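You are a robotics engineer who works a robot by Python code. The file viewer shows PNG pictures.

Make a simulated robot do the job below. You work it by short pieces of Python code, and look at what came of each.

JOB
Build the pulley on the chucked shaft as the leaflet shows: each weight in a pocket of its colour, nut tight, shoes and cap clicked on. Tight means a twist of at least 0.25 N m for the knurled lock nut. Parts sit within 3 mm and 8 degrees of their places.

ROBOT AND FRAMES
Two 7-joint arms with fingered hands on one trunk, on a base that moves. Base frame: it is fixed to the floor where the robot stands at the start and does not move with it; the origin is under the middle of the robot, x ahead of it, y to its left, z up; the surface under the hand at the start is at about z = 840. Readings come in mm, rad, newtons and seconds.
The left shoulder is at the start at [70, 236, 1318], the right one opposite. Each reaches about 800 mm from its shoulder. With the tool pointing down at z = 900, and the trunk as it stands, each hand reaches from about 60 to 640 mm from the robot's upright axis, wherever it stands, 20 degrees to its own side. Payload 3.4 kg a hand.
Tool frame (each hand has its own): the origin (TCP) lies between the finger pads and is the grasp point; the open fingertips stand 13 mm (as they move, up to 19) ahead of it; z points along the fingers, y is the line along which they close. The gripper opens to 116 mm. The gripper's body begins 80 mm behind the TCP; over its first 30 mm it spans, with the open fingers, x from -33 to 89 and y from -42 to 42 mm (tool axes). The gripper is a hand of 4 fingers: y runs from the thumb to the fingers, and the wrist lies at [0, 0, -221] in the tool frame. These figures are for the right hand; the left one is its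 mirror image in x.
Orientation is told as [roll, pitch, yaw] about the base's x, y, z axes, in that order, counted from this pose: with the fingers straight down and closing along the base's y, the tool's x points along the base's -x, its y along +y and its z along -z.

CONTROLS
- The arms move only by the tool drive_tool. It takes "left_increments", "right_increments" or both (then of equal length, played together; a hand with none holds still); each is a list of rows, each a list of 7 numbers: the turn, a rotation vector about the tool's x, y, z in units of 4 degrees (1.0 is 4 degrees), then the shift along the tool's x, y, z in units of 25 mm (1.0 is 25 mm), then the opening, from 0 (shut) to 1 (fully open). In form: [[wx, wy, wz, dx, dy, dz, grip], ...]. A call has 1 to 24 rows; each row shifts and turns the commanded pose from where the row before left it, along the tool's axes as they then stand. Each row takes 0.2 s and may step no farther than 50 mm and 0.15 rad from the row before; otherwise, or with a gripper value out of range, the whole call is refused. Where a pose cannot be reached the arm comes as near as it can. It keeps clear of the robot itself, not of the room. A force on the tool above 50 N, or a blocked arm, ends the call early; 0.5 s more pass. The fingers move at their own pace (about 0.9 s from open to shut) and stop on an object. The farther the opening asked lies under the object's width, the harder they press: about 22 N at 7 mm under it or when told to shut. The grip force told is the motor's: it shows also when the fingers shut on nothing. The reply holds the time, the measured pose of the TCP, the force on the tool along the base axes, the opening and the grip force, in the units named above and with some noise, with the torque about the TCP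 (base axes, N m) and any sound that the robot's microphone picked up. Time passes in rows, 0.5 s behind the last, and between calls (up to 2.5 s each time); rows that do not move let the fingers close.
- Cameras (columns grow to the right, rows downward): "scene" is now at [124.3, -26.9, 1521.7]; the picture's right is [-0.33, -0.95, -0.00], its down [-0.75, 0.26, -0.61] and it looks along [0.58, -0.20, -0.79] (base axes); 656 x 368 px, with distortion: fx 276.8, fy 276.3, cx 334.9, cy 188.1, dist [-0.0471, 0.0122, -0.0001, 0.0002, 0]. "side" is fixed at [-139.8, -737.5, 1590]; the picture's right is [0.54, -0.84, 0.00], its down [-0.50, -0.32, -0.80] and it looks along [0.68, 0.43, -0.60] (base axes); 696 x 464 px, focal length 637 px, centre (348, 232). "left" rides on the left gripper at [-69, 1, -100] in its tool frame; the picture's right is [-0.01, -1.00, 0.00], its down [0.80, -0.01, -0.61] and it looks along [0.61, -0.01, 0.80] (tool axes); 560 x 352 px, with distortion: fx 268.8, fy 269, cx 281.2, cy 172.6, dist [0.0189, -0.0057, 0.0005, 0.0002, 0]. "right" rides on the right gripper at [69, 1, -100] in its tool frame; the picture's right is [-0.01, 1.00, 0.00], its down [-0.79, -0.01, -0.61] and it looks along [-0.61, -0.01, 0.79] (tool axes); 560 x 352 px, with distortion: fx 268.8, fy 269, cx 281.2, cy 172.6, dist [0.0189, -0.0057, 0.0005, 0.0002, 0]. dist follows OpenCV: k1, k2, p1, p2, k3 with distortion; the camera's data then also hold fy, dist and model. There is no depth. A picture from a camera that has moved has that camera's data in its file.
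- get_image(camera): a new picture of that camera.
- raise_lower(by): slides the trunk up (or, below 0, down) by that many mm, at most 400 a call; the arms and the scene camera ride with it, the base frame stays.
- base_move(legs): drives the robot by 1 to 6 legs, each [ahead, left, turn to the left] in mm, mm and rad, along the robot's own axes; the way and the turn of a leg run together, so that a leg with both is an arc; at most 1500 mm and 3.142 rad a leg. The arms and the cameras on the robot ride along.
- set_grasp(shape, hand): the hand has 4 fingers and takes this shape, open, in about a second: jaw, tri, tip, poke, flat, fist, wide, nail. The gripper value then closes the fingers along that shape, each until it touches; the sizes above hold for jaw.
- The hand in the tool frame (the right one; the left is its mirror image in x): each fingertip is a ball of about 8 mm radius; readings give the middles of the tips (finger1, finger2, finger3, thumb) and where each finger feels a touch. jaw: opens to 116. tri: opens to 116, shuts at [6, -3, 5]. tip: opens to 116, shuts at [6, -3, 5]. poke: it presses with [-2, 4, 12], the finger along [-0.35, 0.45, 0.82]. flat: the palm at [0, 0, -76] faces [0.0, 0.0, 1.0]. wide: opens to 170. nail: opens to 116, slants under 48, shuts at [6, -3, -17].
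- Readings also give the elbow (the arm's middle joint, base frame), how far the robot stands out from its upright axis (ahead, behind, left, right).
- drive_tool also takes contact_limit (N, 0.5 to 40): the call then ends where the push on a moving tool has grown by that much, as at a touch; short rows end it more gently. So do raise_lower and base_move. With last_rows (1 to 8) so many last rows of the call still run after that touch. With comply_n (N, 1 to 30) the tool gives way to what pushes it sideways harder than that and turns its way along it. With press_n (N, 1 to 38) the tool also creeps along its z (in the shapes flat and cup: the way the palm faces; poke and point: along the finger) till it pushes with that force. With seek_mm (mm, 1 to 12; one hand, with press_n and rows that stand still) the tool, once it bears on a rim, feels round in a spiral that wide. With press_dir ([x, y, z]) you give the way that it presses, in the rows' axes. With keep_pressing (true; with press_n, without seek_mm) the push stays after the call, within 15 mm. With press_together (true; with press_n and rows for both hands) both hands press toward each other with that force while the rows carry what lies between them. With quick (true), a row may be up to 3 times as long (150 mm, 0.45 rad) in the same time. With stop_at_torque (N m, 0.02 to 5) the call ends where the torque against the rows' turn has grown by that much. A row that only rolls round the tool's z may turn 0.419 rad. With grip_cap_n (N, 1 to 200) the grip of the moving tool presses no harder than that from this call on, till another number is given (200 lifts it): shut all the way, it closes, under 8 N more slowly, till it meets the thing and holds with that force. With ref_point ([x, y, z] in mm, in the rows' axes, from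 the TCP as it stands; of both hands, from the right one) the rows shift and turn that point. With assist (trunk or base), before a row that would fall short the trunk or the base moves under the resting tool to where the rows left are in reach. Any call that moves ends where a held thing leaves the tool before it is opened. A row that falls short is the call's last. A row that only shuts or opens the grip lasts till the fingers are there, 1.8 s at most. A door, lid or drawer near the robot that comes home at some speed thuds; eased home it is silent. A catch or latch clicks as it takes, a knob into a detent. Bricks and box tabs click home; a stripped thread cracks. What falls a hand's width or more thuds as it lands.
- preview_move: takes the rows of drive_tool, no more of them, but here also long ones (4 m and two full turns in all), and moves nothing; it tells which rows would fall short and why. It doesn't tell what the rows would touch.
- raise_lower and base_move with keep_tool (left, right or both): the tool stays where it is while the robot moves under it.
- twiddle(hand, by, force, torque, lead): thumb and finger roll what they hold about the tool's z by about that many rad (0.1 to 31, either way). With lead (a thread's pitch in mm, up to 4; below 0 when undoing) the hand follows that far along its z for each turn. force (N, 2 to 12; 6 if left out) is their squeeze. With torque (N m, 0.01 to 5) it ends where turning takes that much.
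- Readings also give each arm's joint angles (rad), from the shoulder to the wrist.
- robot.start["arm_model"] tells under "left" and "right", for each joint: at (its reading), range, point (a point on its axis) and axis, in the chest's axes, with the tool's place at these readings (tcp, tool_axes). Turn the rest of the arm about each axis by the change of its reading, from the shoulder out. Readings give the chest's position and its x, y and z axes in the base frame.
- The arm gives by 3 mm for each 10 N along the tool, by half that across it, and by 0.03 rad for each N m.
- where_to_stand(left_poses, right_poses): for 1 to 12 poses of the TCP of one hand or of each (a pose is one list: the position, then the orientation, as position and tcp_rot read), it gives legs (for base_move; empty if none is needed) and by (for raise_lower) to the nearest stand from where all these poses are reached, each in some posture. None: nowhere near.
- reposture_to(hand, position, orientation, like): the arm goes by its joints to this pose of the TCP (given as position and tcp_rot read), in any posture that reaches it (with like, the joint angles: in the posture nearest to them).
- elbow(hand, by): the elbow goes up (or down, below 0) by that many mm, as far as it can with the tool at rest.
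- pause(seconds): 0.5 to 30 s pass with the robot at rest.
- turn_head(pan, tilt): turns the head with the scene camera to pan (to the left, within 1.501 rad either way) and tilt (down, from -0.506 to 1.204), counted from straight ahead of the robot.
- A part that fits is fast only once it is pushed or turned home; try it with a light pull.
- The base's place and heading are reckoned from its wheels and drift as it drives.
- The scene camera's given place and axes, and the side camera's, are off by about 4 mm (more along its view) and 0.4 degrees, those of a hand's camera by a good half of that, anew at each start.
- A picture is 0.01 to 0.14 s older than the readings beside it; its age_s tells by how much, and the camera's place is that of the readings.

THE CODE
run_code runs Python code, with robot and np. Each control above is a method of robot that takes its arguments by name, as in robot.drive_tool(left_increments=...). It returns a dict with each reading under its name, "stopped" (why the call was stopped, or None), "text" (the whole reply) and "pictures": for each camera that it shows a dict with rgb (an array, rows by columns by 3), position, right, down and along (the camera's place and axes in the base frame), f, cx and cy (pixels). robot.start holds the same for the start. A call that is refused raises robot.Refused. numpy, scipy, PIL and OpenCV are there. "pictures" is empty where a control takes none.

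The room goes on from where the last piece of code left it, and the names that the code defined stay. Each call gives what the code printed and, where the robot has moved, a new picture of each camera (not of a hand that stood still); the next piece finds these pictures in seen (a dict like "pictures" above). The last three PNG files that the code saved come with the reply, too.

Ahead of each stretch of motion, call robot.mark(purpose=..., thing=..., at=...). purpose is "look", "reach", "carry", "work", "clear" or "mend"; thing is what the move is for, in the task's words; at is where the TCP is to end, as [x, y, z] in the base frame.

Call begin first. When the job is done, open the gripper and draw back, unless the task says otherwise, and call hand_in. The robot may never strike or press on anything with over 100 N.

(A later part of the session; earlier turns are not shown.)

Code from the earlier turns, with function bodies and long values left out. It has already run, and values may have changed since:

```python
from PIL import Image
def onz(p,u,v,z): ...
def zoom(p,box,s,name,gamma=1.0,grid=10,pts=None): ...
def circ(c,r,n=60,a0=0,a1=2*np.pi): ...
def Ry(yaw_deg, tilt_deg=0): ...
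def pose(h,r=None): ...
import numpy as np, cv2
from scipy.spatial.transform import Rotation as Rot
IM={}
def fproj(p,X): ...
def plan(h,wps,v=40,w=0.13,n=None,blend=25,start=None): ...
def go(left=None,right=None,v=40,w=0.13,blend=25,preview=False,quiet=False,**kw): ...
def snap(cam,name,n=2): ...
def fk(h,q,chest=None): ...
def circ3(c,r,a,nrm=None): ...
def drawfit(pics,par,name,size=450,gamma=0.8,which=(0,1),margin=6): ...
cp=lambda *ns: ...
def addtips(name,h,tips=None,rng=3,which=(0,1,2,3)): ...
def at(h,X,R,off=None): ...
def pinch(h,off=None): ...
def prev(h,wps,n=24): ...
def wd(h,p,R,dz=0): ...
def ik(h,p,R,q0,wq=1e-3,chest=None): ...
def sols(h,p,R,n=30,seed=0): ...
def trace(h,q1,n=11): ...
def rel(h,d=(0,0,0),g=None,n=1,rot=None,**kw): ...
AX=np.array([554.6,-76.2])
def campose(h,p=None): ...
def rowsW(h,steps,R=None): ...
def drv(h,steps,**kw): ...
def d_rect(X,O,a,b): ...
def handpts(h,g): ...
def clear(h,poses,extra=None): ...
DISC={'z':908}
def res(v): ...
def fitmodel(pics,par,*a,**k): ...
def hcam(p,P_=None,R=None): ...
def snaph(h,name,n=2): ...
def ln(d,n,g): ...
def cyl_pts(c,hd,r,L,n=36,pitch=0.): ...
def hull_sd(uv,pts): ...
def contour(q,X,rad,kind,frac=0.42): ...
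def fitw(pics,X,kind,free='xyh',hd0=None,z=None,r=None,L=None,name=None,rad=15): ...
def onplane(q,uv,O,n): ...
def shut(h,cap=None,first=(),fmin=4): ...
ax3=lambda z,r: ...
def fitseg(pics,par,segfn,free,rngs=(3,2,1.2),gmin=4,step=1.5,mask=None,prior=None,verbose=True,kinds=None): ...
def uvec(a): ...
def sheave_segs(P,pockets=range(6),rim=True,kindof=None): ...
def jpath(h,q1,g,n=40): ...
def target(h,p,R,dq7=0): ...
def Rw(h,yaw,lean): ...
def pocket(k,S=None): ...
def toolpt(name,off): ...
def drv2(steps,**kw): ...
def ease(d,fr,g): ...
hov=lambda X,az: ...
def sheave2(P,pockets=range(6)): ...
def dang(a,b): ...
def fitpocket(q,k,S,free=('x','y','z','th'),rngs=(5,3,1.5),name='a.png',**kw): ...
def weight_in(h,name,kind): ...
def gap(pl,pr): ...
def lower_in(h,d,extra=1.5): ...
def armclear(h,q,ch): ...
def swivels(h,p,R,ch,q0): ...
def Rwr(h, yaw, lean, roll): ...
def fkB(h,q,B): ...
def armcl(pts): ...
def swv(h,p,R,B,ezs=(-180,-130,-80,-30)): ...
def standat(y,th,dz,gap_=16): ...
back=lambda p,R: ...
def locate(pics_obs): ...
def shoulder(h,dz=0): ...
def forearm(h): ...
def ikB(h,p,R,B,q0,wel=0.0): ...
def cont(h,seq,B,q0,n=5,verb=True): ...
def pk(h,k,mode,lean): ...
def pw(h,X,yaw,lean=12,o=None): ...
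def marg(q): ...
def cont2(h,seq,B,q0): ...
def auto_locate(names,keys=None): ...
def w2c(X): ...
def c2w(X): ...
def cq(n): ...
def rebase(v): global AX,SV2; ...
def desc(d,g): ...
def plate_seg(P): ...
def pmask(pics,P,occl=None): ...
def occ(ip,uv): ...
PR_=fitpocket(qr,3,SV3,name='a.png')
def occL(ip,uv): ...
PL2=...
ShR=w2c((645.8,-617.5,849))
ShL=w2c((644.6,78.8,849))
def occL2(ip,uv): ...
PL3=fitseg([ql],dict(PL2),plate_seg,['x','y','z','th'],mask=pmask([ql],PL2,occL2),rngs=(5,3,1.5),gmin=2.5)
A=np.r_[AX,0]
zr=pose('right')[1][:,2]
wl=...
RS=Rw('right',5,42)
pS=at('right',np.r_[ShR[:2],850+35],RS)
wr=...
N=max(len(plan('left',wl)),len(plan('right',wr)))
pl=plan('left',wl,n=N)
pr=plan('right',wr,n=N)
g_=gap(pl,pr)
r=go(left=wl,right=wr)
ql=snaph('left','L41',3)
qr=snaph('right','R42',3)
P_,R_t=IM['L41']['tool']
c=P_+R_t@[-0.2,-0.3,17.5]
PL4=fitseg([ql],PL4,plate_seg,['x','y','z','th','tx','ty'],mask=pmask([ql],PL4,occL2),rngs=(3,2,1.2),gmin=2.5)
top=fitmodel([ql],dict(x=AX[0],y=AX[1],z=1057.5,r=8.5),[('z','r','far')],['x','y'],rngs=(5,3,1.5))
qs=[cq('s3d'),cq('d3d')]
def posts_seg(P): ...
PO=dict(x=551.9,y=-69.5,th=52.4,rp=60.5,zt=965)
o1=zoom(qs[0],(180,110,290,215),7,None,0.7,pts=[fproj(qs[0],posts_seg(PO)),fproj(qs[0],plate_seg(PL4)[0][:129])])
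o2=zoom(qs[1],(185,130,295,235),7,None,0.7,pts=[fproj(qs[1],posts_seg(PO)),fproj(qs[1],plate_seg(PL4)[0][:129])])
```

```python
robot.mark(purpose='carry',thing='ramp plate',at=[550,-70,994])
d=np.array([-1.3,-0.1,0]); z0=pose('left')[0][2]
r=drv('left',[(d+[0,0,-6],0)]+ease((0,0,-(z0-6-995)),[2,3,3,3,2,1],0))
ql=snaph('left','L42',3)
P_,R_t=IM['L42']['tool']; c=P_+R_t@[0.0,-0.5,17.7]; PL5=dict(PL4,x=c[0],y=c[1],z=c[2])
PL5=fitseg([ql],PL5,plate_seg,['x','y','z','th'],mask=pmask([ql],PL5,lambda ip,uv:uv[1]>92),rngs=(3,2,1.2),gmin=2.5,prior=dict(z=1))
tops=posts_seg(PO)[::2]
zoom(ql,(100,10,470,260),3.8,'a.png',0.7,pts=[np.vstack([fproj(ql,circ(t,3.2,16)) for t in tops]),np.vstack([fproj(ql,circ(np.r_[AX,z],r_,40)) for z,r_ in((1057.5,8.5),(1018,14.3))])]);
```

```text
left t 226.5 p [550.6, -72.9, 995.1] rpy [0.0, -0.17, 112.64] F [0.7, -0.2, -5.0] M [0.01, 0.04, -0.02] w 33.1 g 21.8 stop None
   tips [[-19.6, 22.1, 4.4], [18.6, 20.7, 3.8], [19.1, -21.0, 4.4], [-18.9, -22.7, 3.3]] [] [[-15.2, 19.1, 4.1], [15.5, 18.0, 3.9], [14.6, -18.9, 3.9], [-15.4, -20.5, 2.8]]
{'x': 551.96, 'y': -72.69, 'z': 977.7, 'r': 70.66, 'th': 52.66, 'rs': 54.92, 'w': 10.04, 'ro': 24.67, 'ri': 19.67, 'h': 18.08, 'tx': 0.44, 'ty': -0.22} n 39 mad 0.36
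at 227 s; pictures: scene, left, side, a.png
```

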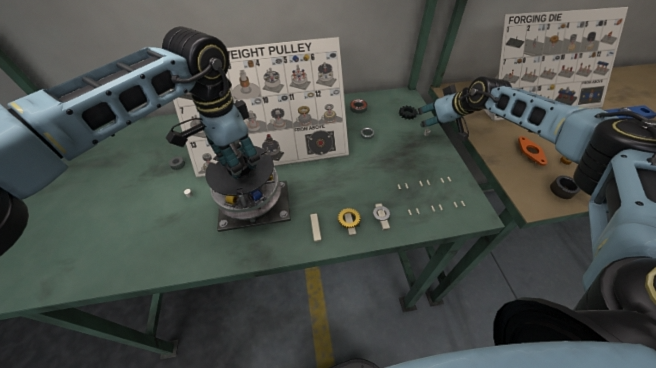

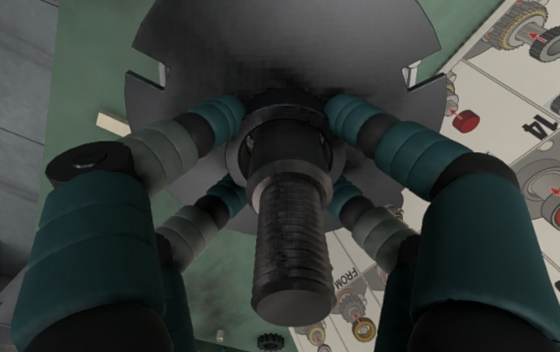

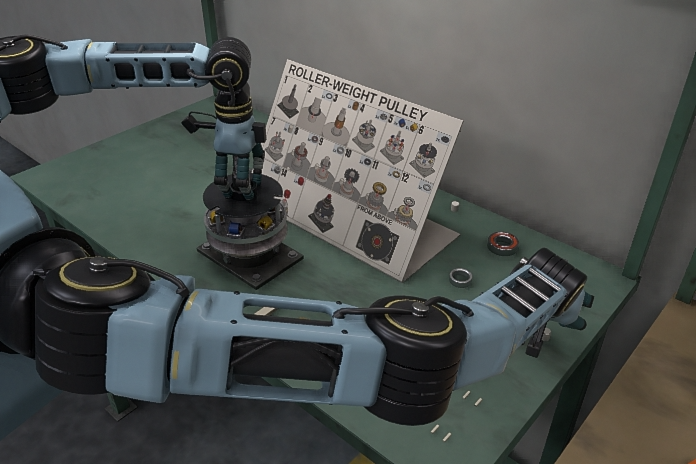

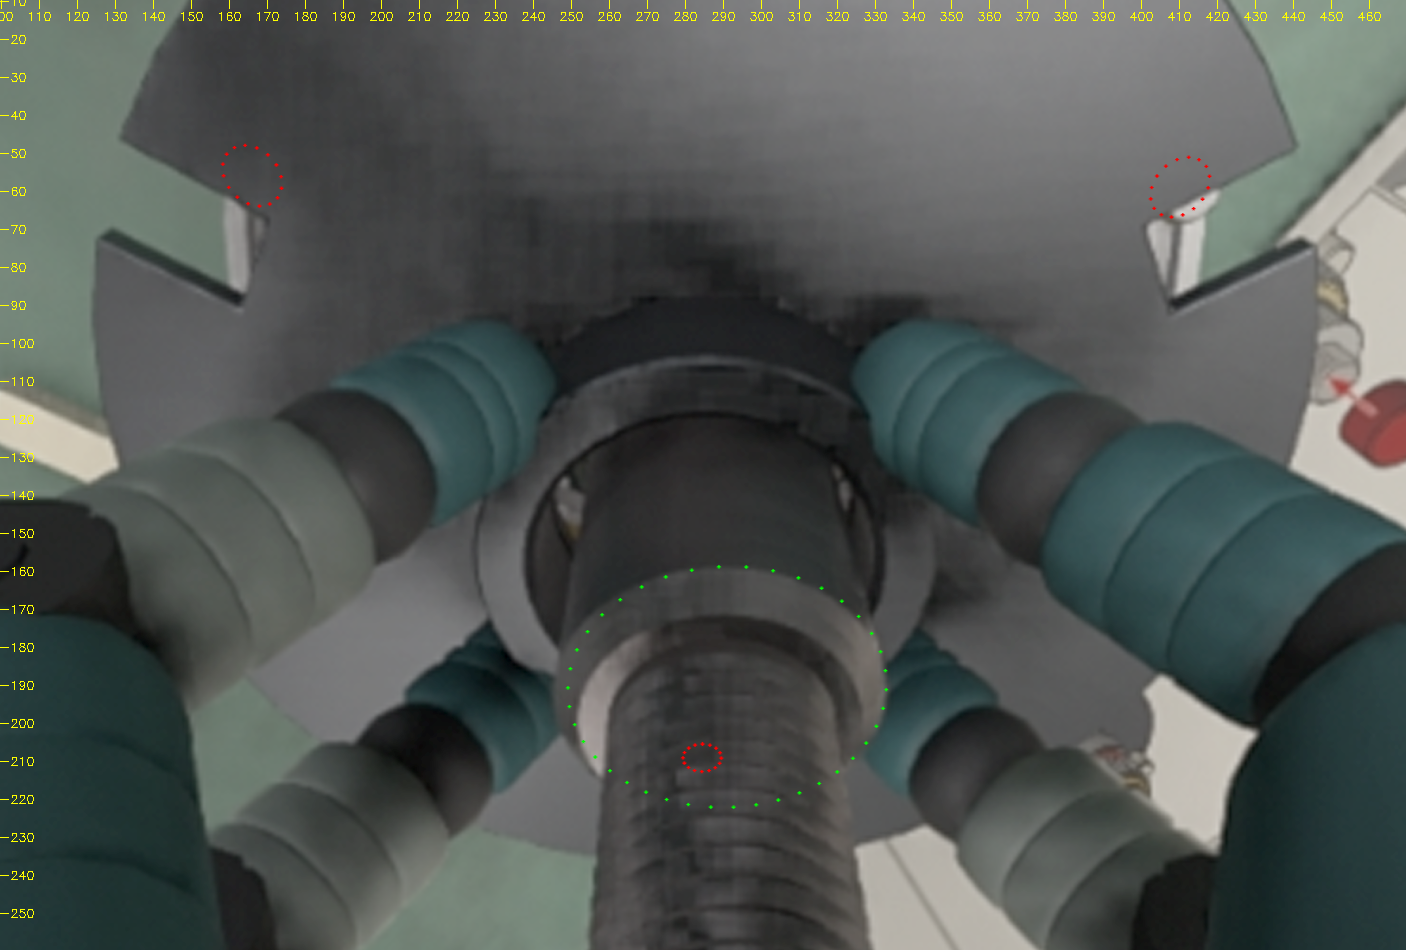

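```python
sh=fitmodel([ql],dict(x=551.9,y=-70.1,z=1057.5,r=8.5,r2=14.6),[('z','r','all'),('z-39.5','r2',[(-95,95)])],['x','y','z','r2'],rngs=(5,3,1.5))
zoom(ql,(230,140,350,335),5,'a.png',0.7,pts=sh['_draw'][0])
print('offset',np.array([sh['x']-PL5['x'],sh['y']-PL5['y']]), 'rel z',sh['z']-PL5['z'])
```

```text
{'x': 552.33, 'y': -71.4, 'z': 1056.68, 'r': 8.5, 'r2': 15.08} n 71 mad 0.13
offset [0.4 1.3] rel z 78.97699155857879
at 227 s; pictures: a.png
```

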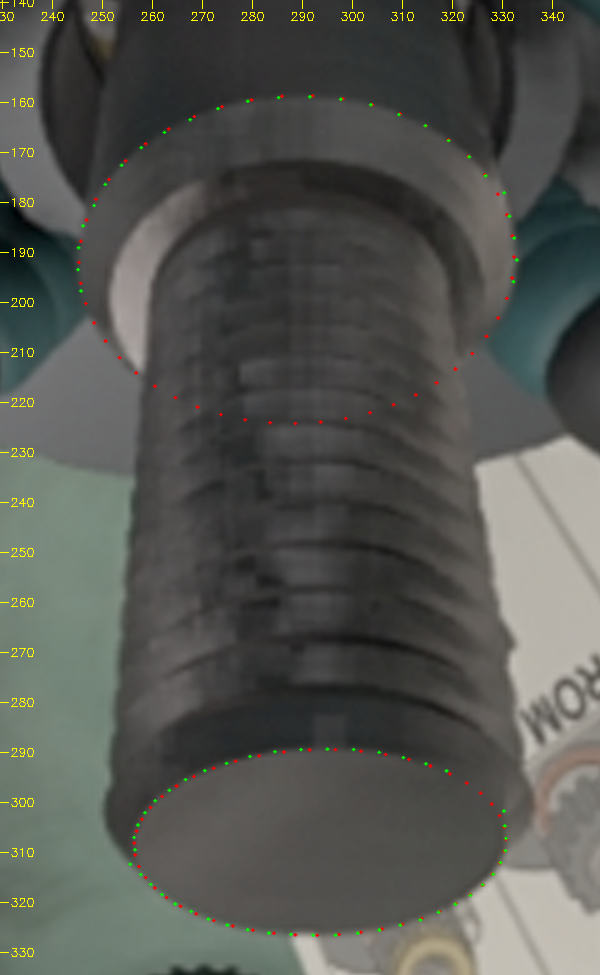

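```python
robot.mark(purpose='carry',thing='ramp plate',at=[551,-71,980])
r=drv('left',[((0.5,1.6,-2),0)]+ln((0,0,-13.5),5,0),contact_limit=3)
ql=snaph('left','L43',3); zoom(ql,(100,10,470,260),3.8,'a.png',0.7);
```

```text
left t 228.4 p [550.4, -70.8, 979.8] rpy [0.0, -0.11, 112.64] F [0.8, -0.4, -4.7] M [-0.02, 0.02, 0.01] w 33.1 g 22.2 stop None
   tips [[-19.6, 22.1, 4.4], [18.6, 20.7, 3.8], [19.1, -21.0, 4.4], [-18.9, -22.7, 3.3]] [] [[-15.4, 18.2, 3.9], [15.7, 18.2, 3.8], [15.1, -19.1, 4.6], [-16.2, -18.7, 3.0]]
at 228 s; pictures: scene, left, side, a.png
```

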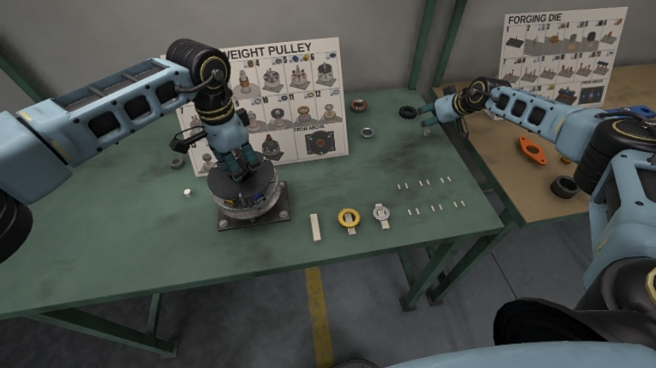

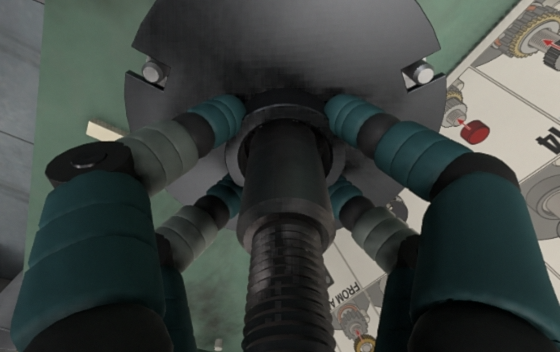

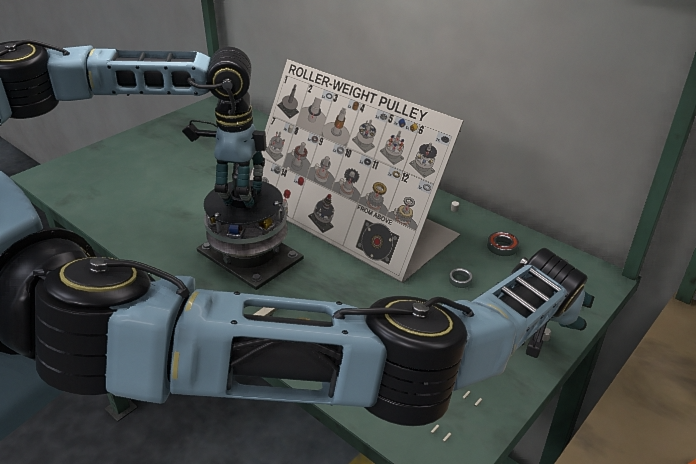

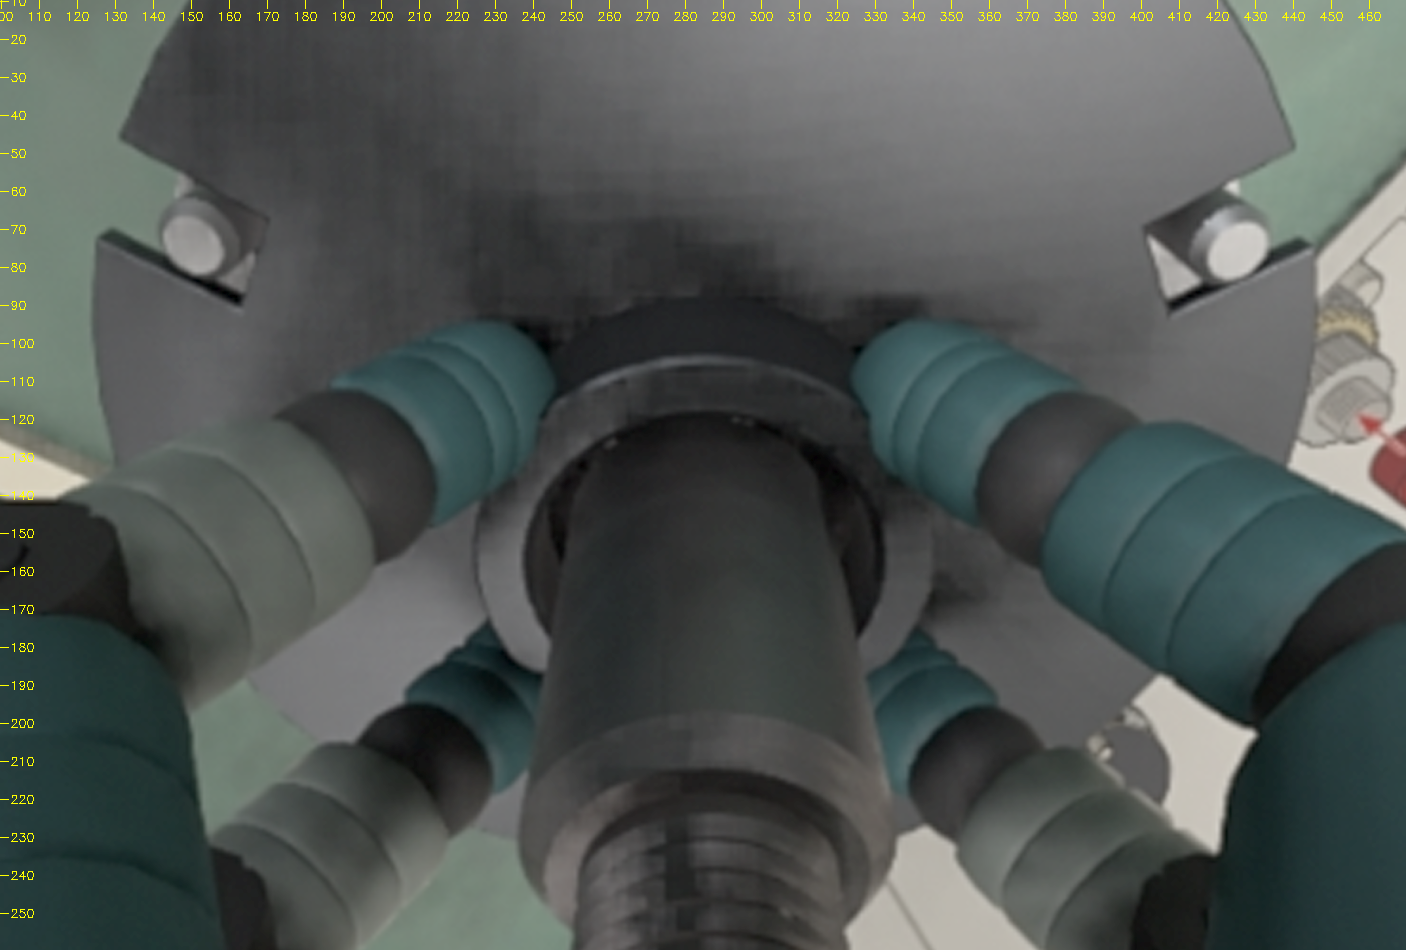

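```python
robot.mark(purpose='carry',thing='ramp plate',at=pose('left')[0].round().tolist())
r=drv('left',[((0,0,0),0)]*4,grip_cap_n=2.5)
ql=snaph('left','L44',2)
```

```text
left t 229.8 p [550.8, -70.3, 979.6] rpy [0.0, -0.11, 112.64] F [-0.1, -0.7, -5.3] M [-0.03, 0.02, 0.04] w 34.1 g 2.9 stop None
   tips [[-19.0, 24.7, 3.7], [19.1, 24.5, 3.4], [18.8, -23.6, 3.9], [-18.1, -25.4, 4.8]] [] [[-13.7, 19.8, 4.1], [14.4, 19.4, 4.3], [13.2, -18.6, 4.2], [-14.0, -20.3, 4.3]]
at 230 s; pictures: scene, side
```

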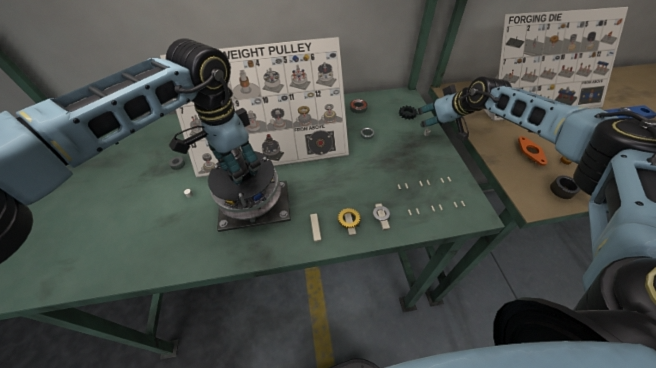

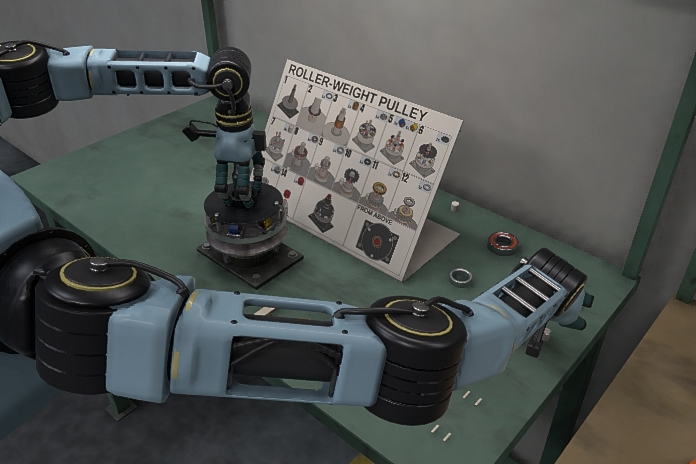

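```python
robot.mark(purpose='clear',thing='ramp plate',at=pose('left')[0].round().tolist())
r=drv('left',[((0,0,0),0.40)],grip_cap_n=12); print([l for l in r['text'].split('\n') if 'sound' in l or 'hear' in l])
ql=snaph('left','L45',3)
PL6=dict(PL5,x=552,y=-71,z=952.0,tx=0,ty=0)
PL6=fitseg([ql],PL6,plate_seg,['x','y','z','th'],mask=pmask([ql],PL6,lambda ip,uv:uv[1]>92),rngs=(5,3,1.2),gmin=2.5)
zoom(ql,(100,0,470,250),3.8,'a.png',0.7,pts=PL6['_draw'][0]);
```

```text
left t 230.8 p [550.8, -69.2, 979.5] rpy [-0.06, -0.11, 112.64] F [0.1, 0.2, -0.3] M [-0.01, 0.03, 0.0] w 46.2 g 0.1 stop None
   tips [[-19.6, 31.4, 4.1], [19.3, 31.1, 4.8], [18.9, -30.9, 5.1], [-18.5, -31.3, 5.7]] [] None
[]
{'x': 552.04, 'y': -70.92, 'z': 953.19, 'r': 70.66, 'th': 53.25, 'rs': 54.92, 'w': 10.04, 'ro': 24.67, 'ri': 19.67, 'h': 18.08, 'tx': 0.0, 'ty': 0.0} n 38 mad 0.42
at 231 s; pictures: scene, left, side, a.png
```

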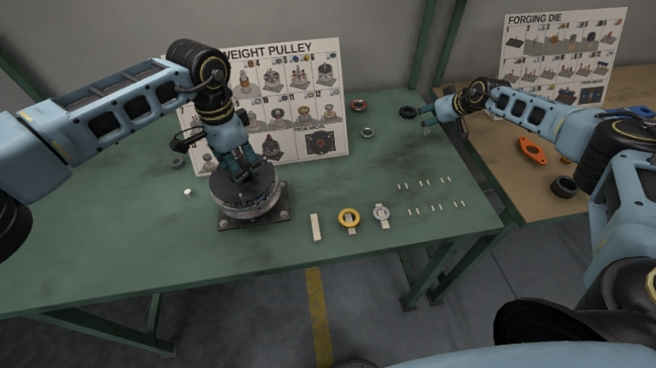

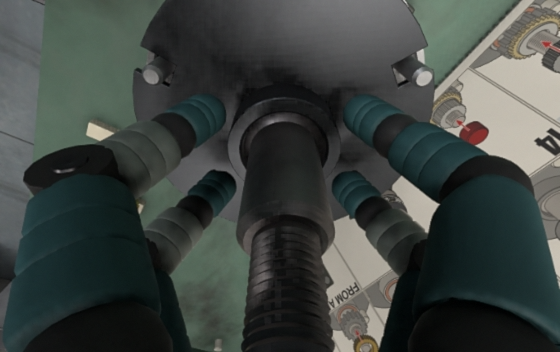

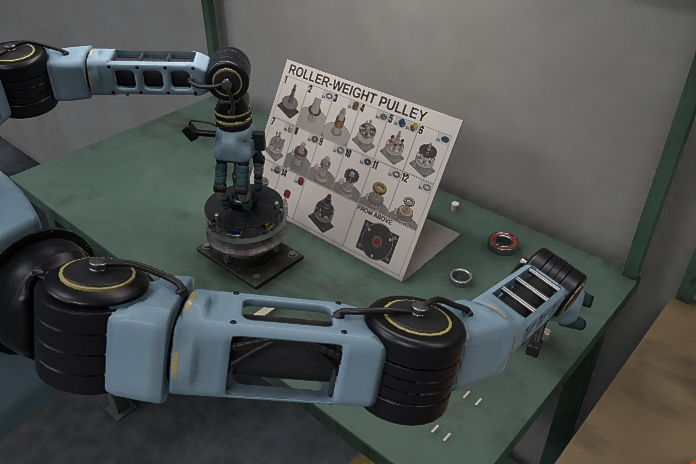

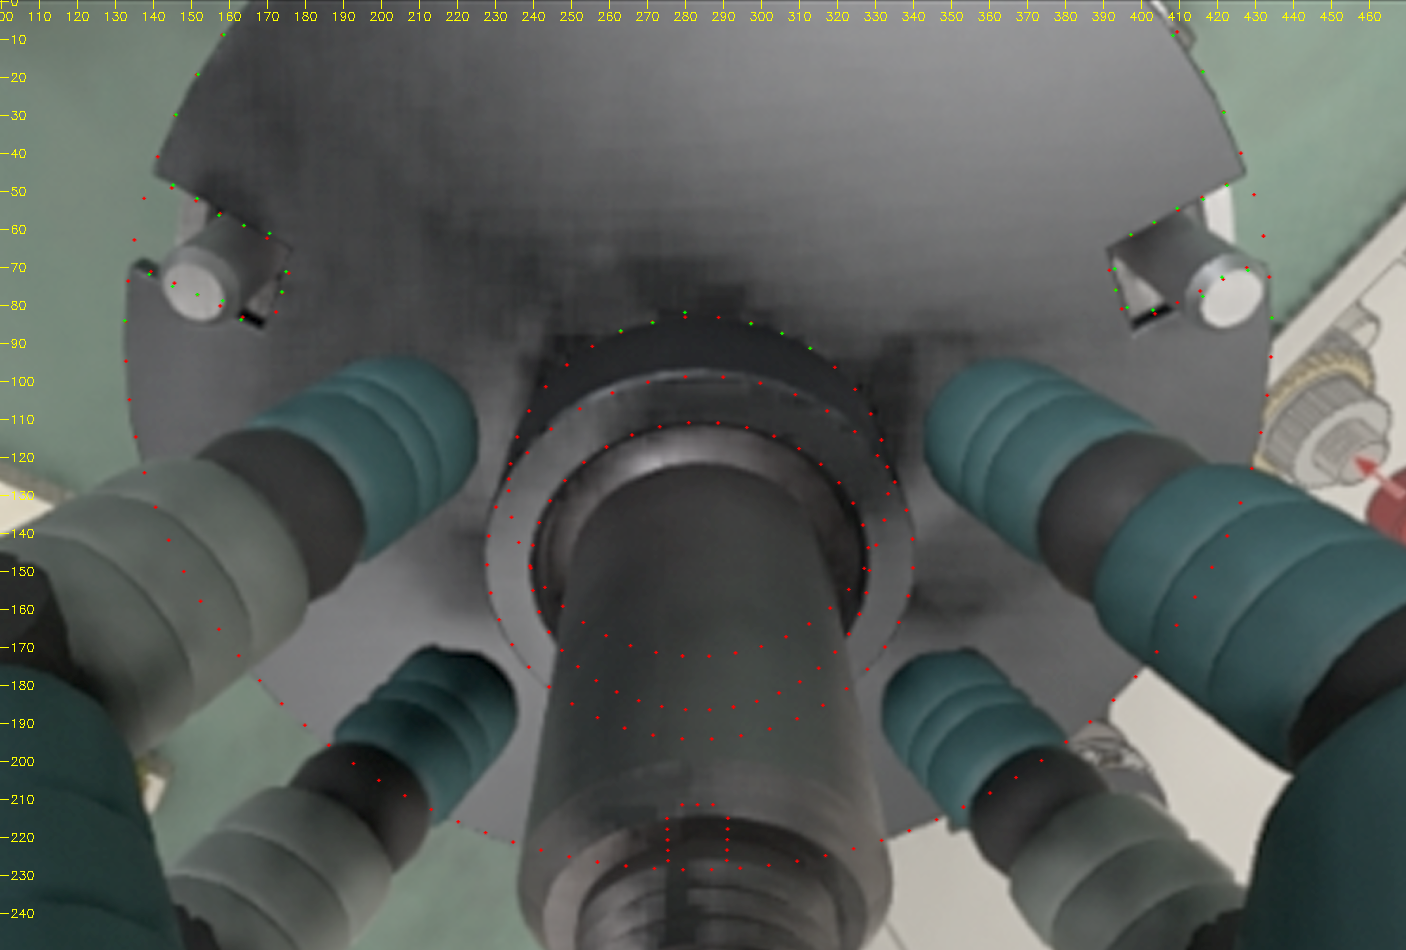

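```python
qr=snaph('right','R43',3)
def shoe_seg(P):
    X=[];T=[];tags=[]; az=P['az']
    for a in np.arange(-75,76,10.): X.append(uvec(az+a)*P['r']);T.append(uvec(az+a+90));tags.append(('rgb',a,'bot'))
    for a in np.arange(105,256,10.): X.append(uvec(az+a)*(P['r']-P['c'])+[0,0,P['h']]);T.append(uvec(az+a+90));tags.append(('rgb',a,'top'))
    for s in(-1,1):
        for t in np.linspace(0.1,0.85,9): X.append(uvec(az+s*87)*P['r']+[0,0,P['h']*t]);T.append(np.array([0,0,1.]));tags.append(('rgb',t,'side'))
    X=np.array(X);T=np.array(T)
    if 'tx' in P: Q=Rot.from_rotvec(np.radians([P['tx'],P['ty'],0])); X=Q.apply(X-[0,0,P['h']/2])+[0,0,P['h']/2];T=Q.apply(T)
    return X+[P['x'],P['y'],P['z']],T,tags
def azof(q,X): return np.degrees(np.arctan2(*(q['position'][:2]-np.array(X[:2]))[::-1]))
SH=dict(x=ShR[0],y=ShR[1],z=840.,r=7.,h=16.,c=0.5,az=azof(qr,ShR))
print(fproj(qr,[ShR[0],ShR[1],848]))
X0=onz(qr,274.5,49,857); SH.update(x=X0[0],y=X0[1])
SH=fitseg([qr],SH,shoe_seg,['x','y','r','h'],rngs=(6,4,2,1.2),gmin=2)
zoom(qr,(240,0,310,75),12,'a.png',0.6,pts=SH['_draw'][0]);
```

```text
[[272.  40.]]
{'x': 645.14, 'y': -610.38, 'z': 840.0, 'r': 7.97, 'h': 15.27, 'c': 0.5, 'az': -176.71} n 50 mad 0.11
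at 231 s; pictures: a.png
```

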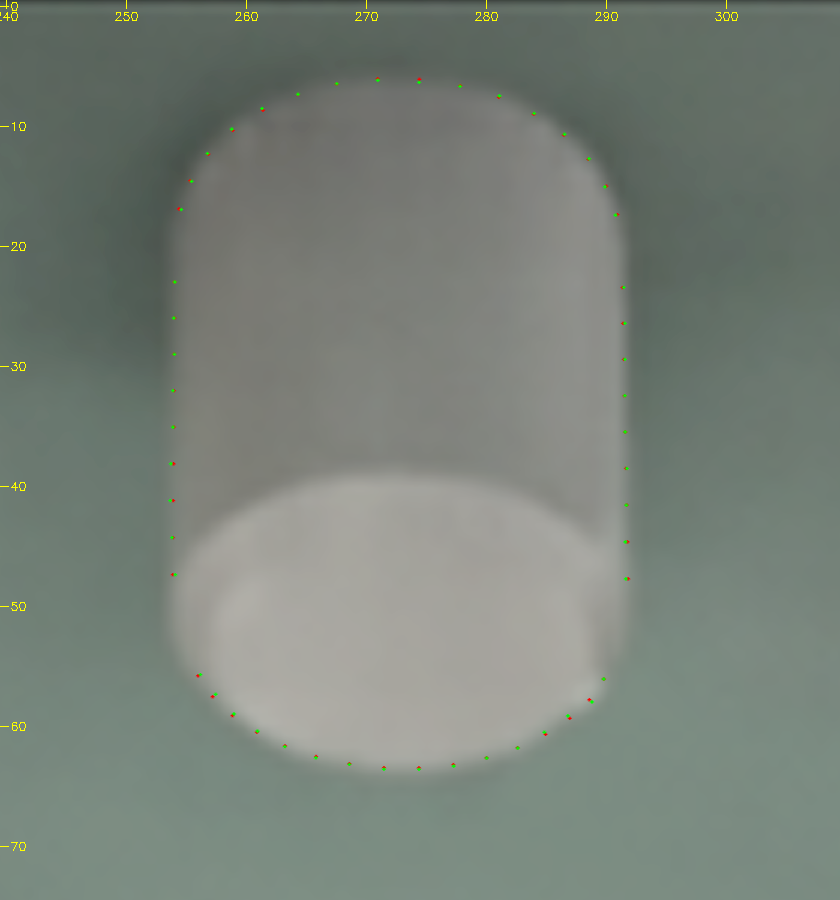

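```python
DISC['z']=972
SO={'right':np.array([18.7,0,3.9]),'left':np.array([-18.7,0,3.9])}
dr=np.array([SH['x'],SH['y'],850.3])-toolpt('R43',SO['right']); print(dr)
RSL=Rw('left',130,42); pSL=at('left',np.r_[ShL[:2],850+33],RSL,SO['left'])
p0=pose('left')[0]
wl=[(p0+[0,0,16],None,0.40,20),(p0+uvec(112.6)*62+[0,0,22],None,0.40,25),((585,85,985),Rw('left',124,26),0.25),(pSL+[-12,14,25],RSL,0.25),(pSL,RSL,0.25,25)]
pl=plan('left',wl); clear('left',pl); print([(round(np.linalg.norm(p[:2]-AX)),round(p[2]),round(g,2)) for p,R,g in pl])
r=go(left=wl,preview=True)
```

```text
[ -2.2  -0.8 -33.1]
left clear {'leaf': 38, 'shaft': 8, 'table': 34, 'disc': 4, 'wall': 335} wrist dist 464 523
[(2, 989, 0.4), (16, 997, 0.4), (44, 1000, 0.39), (67, 1000, 0.35), (89, 996, 0.31), (114, 992, 0.27), (141, 987, 0.25), (161, 973, 0.25), (171, 948, 0.25), (179, 921, 0.25), (177, 905, 0.25), (176, 898, 0.25)]
12 rows; every row is in reach
left fingertips at the last pose, as now bent (base frame): [[618.0, 65.0, 882.0], [637.0, 43.0, 907.0], [684.0, 83.0, 907.0], [666.0, 104.0, 882.0]]
at 231 s; pictures: scene, side
```

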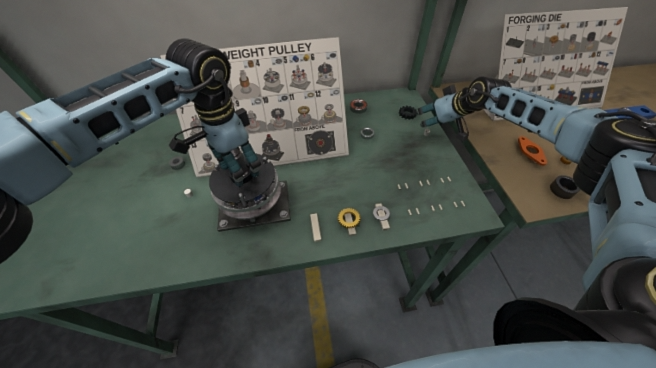

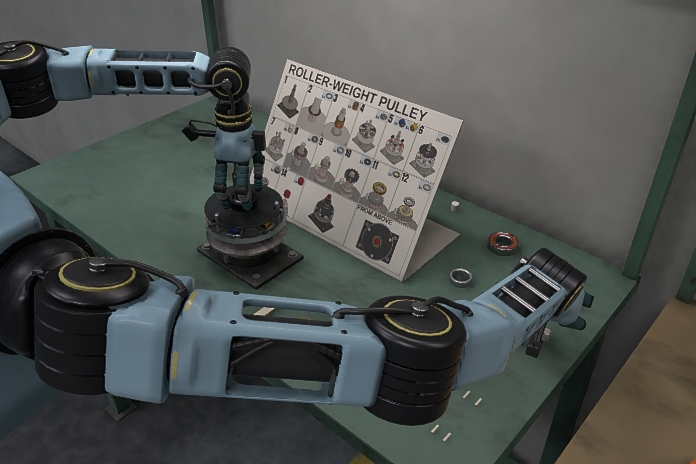

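```python
robot.mark(purpose='reach',thing='white shoe',at=pSL.round().tolist())
r=go(left=wl)
ql=snaph('left','L46',3); qr=snaph('right','R44',3)
def fitshoe(q,X,free=('x','y'),rngs=(6,4,2,1.2),base=None,name=None,**kw):
    P=dict(base or dict(r=7.97,h=15.27,c=0.5),x=X[0],y=X[1],z=X[2],az=azof(q,X)); P.pop('_draw',None)
    P=fitseg([q],P,shoe_seg,list(free),rngs=rngs,gmin=2,**kw)
    if name: drawfit([q],P,name,500,0.6,margin=12)
    return P
sR=fitshoe(qr,[SH['x'],SH['y'],840],name='b.png'); sL=fitshoe(ql,[ShL[0],ShL[1],840],name='a.png')
dr=np.array([sR['x'],sR['y'],850.3])-toolpt('R44',SO['right']); dl=np.array([sL['x'],sL['y'],850.3])-toolpt('L46',SO['left']); print(dl,dr)
```

```text
left t 234.4 p [649.6, 75.6, 899.6] rpy [0.06, 42.0, 129.95] F [0.0, -0.6, 0.8] M [0.01, -0.02, 0.0] w 29.8 g 0.0 stop None
   err [ 0.8 -1.4  1.2] [-0.03, 0.03, -0.09] tips [[-18.5, 21.9, 5.0], [18.4, 21.7, 4.3], [19.5, -22.6, 5.2], [-20.1, -20.8, 3.3]] q [1.234, 0.754, -1.47, 1.206, -1.325, 0.717, 0.918]
["left joints allow a turn about the tool's z of: [3.84, -2.793]"]
{'r': 7.97, 'h': 15.27, 'c': 0.5, 'x': 645.97, 'y': -609.2, 'z': 840.0, 'az': -177.29} n 50 mad 0.15
{'r': 7.97, 'h': 15.27, 'c': 0.5, 'x': 641.82, 'y': 83.42, 'z': 840.0, 'az': 130.92} n 43 mad 0.23
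[ -0.7  -1.  -33.4] [ -1.4  -1.  -33.8]
at 234 s; pictures: scene, left, side, b.png, a.png
```

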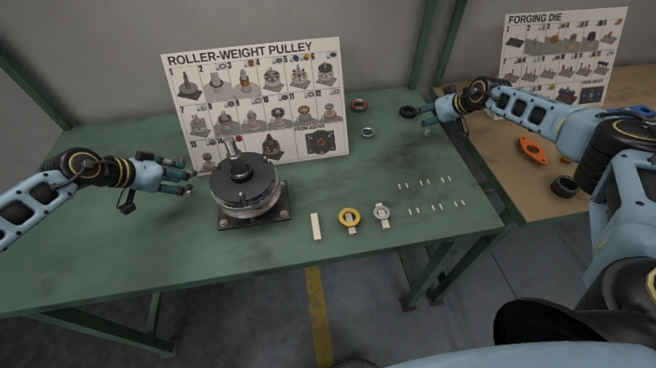

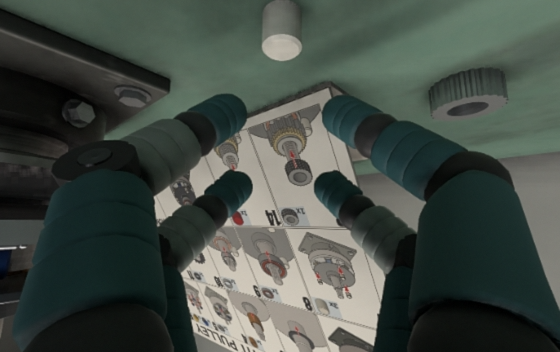

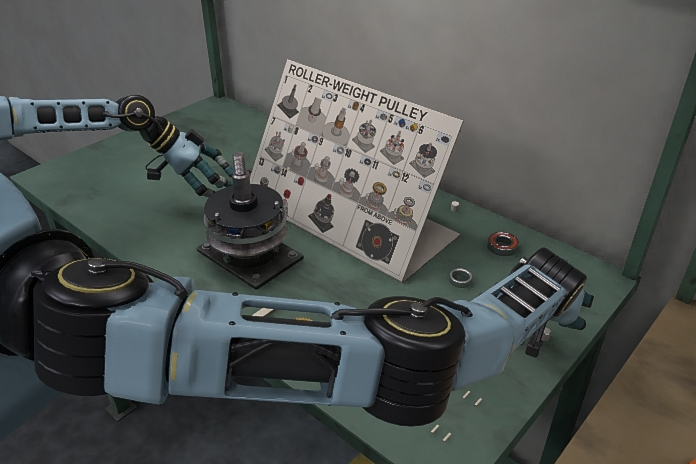

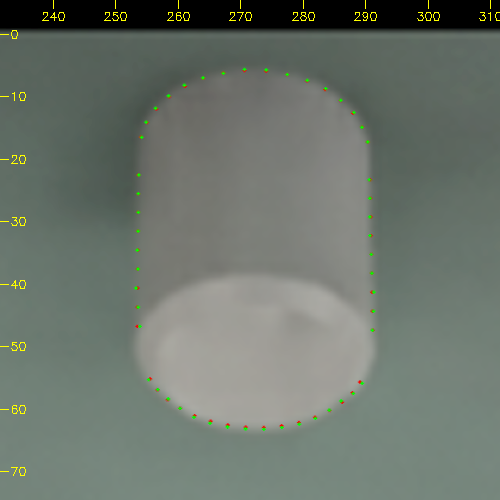

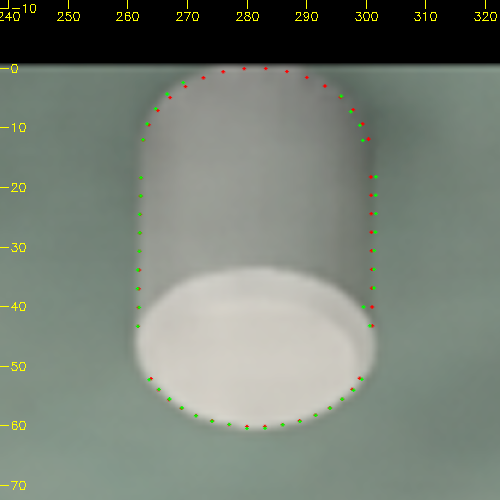

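```python
robot.mark(purpose='reach',thing='white shoes',at=(pose('left')[0]+dl).round().tolist())
r=drv2({'left':desc(dl,0.25),'right':desc(dr,0.25)})
ql=snaph('left','L47',3); qr=snaph('right','R45',3)
sR2=fitshoe(qr,[sR['x'],sR['y'],840],free='xyz',name='b.png'); sL2=fitshoe(ql,[sL['x'],sL['y'],840],free='xyz',name='a.png')
for n,s,h in(('L47',sL2,'left'),('R45',sR2,'right')):
    d=np.array([s['x'],s['y'],s['z']+10.3])-toolpt(n,SO[h]); yw=130 if h=='left' else 5; print(h,d,'along',d@uvec(yw),'across',d@uvec(yw+90),toolpt(n,SO[h]))
```

```text
left t 236.3 p [648.8, 74.6, 864.7] rpy [0.06, 42.0, 129.95] F [1.1, 0.8, 3.8] M [0.03, -0.01, 0.01] w 30.2 g 0.1 stop None
   tips [[-19.2, 22.0, 4.2], [18.4, 21.7, 4.3], [19.5, -22.6, 5.2], [-18.2, -23.5, 4.1]] [[-23.0, 23.8, 13.6], None, None, [-22.9, -25.2, 14.7]]
right t 236.3 p [655.5, -608.4, 866.2] rpy [0.17, -42.34, 5.04] F [0.1, 0.7, 1.0] M [-0.02, -0.01, 0.04] w 27.1 g 0.0 stop None
   tips [[19.3, 22.0, 5.2], [-19.5, 21.7, 4.2], [-18.9, -22.3, 5.1], [19.1, -21.8, 5.3]] [[23.1, 24.6, 14.0], None, None, [23.0, -24.3, 13.4]]
{'r': 7.97, 'h': 15.27, 'c': 0.5, 'x': 644.23, 'y': -609.32, 'z': 840.56, 'az': -175.82} n 50 mad 0.19
{'r': 7.97, 'h': 15.27, 'c': 0.5, 'x': 640.67, 'y': 84.87, 'z': 840.09, 'az': 131.05} n 50 mad 0.28
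left [-0.7  1.4  0.3] along 1.5494041566618364 across -0.3408080213026056 [641.4  83.5 850.1]
right [-0.2  0.6  0.1] along -0.14719471025891326 across 0.6215381318707195 [ 644.4 -609.9  850.7]
at 236 s; pictures: scene, right, left, side, b.png, a.png
```

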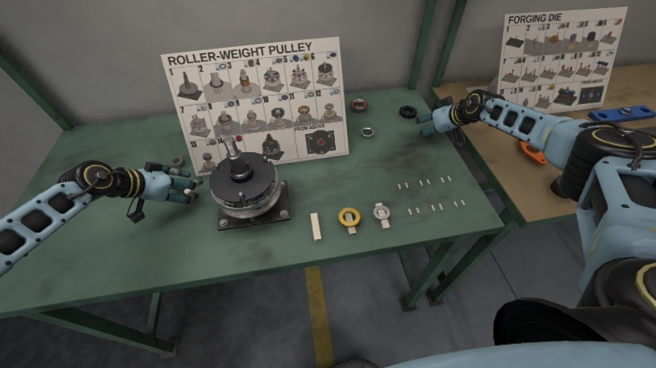

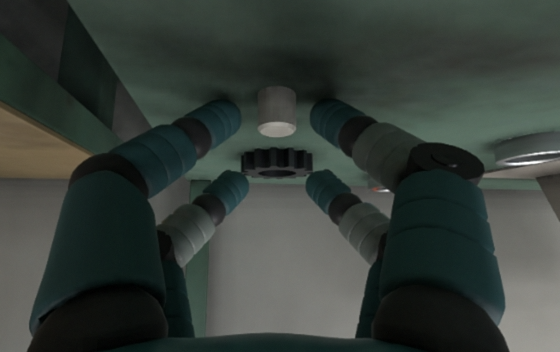

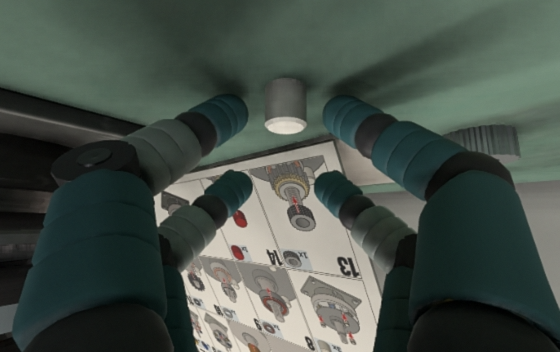

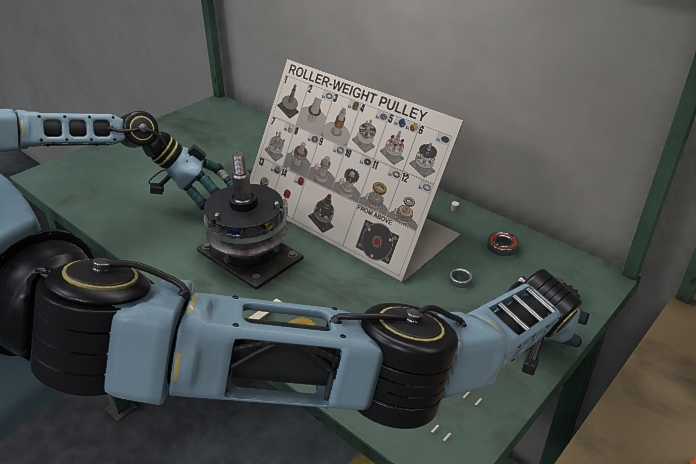

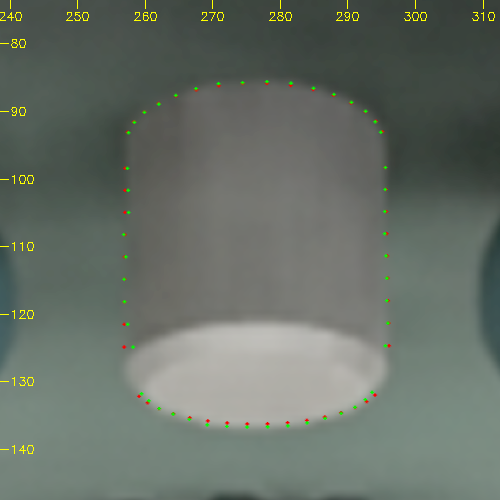

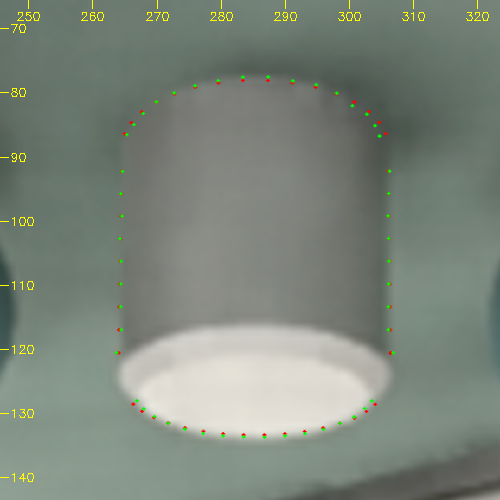

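```python
dl=uvec(130)*1.0+uvec(220)*-0.3+[0,0,1.8]; dr=uvec(95)*0.5+[0,0,1.0]
r=drv2({'left':[(dl,0.25),((0,0,0),0.18),((0,0,0),0)],'right':[(dr,0.25),((0,0,0),0.18),((0,0,0),0)]},grip_cap_n=15)
for i in range(4):
    if min(r['left_grasp_force'],r['right_grasp_force'])>=11: break
    r=drv2({h:[((0,0,0),0.0)]*3 for h in('left','right')})
ql=snaph('left','L48',3); qr=snaph('right','R46',3)
o=[zoom(q,(220,60,340,160),6,None,0.6) for q in(ql,qr)]; Image.fromarray(np.hstack(o)).save('a.png')
```

```text
left t 237.4 p [648.5, 76.1, 865.8] rpy [0.06, 42.0, 129.95] F [-0.4, 0.3, 0.9] M [0.0, 0.01, -0.04] w 15.5 g 3.3 stop stopped in row 2 (right hand): the held thing left the tool; the commanded pose is now the measured one
   tips [[-18.5, 13.2, 2.2], [18.6, 10.7, 2.7], [19.0, -10.6, 3.2], [-17.6, -15.7, 4.5]] None
right t 237.4 p [656.3, -609.9, 866.7] rpy [0.17, -42.23, 5.04] F [0.6, 0.0, 0.3] M [0.04, 0.03, 0.02] w 19.6 g 0.0 stop stopped in row 2 (right hand): the held thing left the tool; the commanded pose is now the measured one
   tips [[20.0, 19.7, 4.7], [-18.9, 16.8, 3.9], [-19.9, -16.4, 5.3], [19.2, -19.5, 5.2]] None
left t 239.0 p [648.6, 76.0, 865.7] rpy [0.06, 42.0, 129.95] F [0.7, -0.3, 0.0] M [0.01, 0.04, -0.01] w 11.7 g 7.3 stop None
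   tips [[-19.1, 11.0, 3.6], [18.8, 7.1, 2.3], [19.3, -6.3, 2.4], [-19.0, -13.5, 4.9]] [[-18.4, 5.0, 2.7], None, None, [-17.5, -9.0, 3.8]]
right t 239.0 p [656.4, -609.8, 866.6] rpy [0.17, -42.23, 5.04] F [-0.3, -0.3, -0.2] M [0.01, -0.01, -0.04] w 6.6 g 15.6 stop None
   tips [[19.6, 12.9, 5.1], [-19.2, 4.8, 3.5], [-18.8, -4.6, 3.3], [18.9, -12.8, 4.2]] [[18.5, 8.2, 5.4], None, None, [17.7, -7.9, 4.2]]
left t 239.8 p [648.6, 76.0, 865.7] rpy [0.06, 42.0, 129.95] F [-0.1, 0.1, 1.0] M [0.01, 0.0, -0.01] w 11.7 g 7.0 stop None
   tips [[-19.1, 11.0, 3.6], [18.8, 7.1, 2.3], [19.3, -6.3, 2.4], [-19.0, -13.5, 4.9]] [[-19.0, 5.0, 3.5], None, None, [-18.4, -9.9, 5.2]]
right t 239.8 p [656.4, -609.8, 866.6] rpy [0.17, -42.23, 5.04] F [-0.3, -0.3, 0.5] M [0.02, -0.06, 0.0] w 6.6 g 14.9 stop None
   tips [[19.6, 12.9, 5.1], [-19.2, 4.8, 3.5], [-18.8, -4.6, 3.3], [18.9, -12.8, 4.2]] [[18.1, 7.6, 5.8], None, None, [18.4, -8.0, 3.9]]
left t 240.5 p [648.6, 76.0, 865.7] rpy [0.06, 42.0, 129.95] F [-0.7, 0.0, 0.0] M [0.0, 0.05, 0.01] w 11.7 g 7.1 stop None
   tips [[-19.1, 11.0, 3.6], [18.8, 7.1, 2.3], [19.3, -6.3, 2.4], [-19.0, -13.5, 4.9]] [[-19.3, 5.2, 2.5], None, None, [-18.3, -10.1, 4.3]]
right t 240.5 p [656.4, -609.8, 866.6] rpy [0.17, -42.23, 5.04] F [0.2, -0.8, -0.8] M [0.01, -0.02, 0.02] w 6.6 g 15.2 stop None
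   tips [[19.6, 12.9, 5.1], [-19.2, 4.8, 3.5], [-18.8, -4.6, 3.3], [18.9, -12.8, 4.2]] [[19.8, 8.0, 5.5], None, None, [17.1, -7.2, 4.5]]
left t 241.2 p [648.6, 75.9, 865.8] rpy [0.06, 42.0, 129.95] F [0.1, 0.5, -0.2] M [0.01, -0.02, 0.01] w 10.5 g 6.9 stop None
   tips [[-19.1, 11.0, 3.6], [18.8, 7.1, 2.3], [19.3, -6.3, 2.4], [-19.0, -13.5, 4.9]] [[-18.8, 5.4, 2.8], None, None, [-17.9, -9.9, 3.5]]
right t 241.2 p [656.4, -609.8, 866.6] rpy [0.17, -42.23, 5.04] F [0.1, 0.5, 0.2] M [0.02, 0.0, -0.01] w 6.6 g 15.0 stop None
   tips [[19.6, 12.9, 5.1], [-19.2, 4.8, 3.5], [-18.8, -4.6, 3.3], [18.9, -12.8, 4.2]] [[18.6, 8.5, 5.2], None, None, [18.8, -7.6, 4.3]]
at 241 s; pictures: scene, right, left, side, a.png
```

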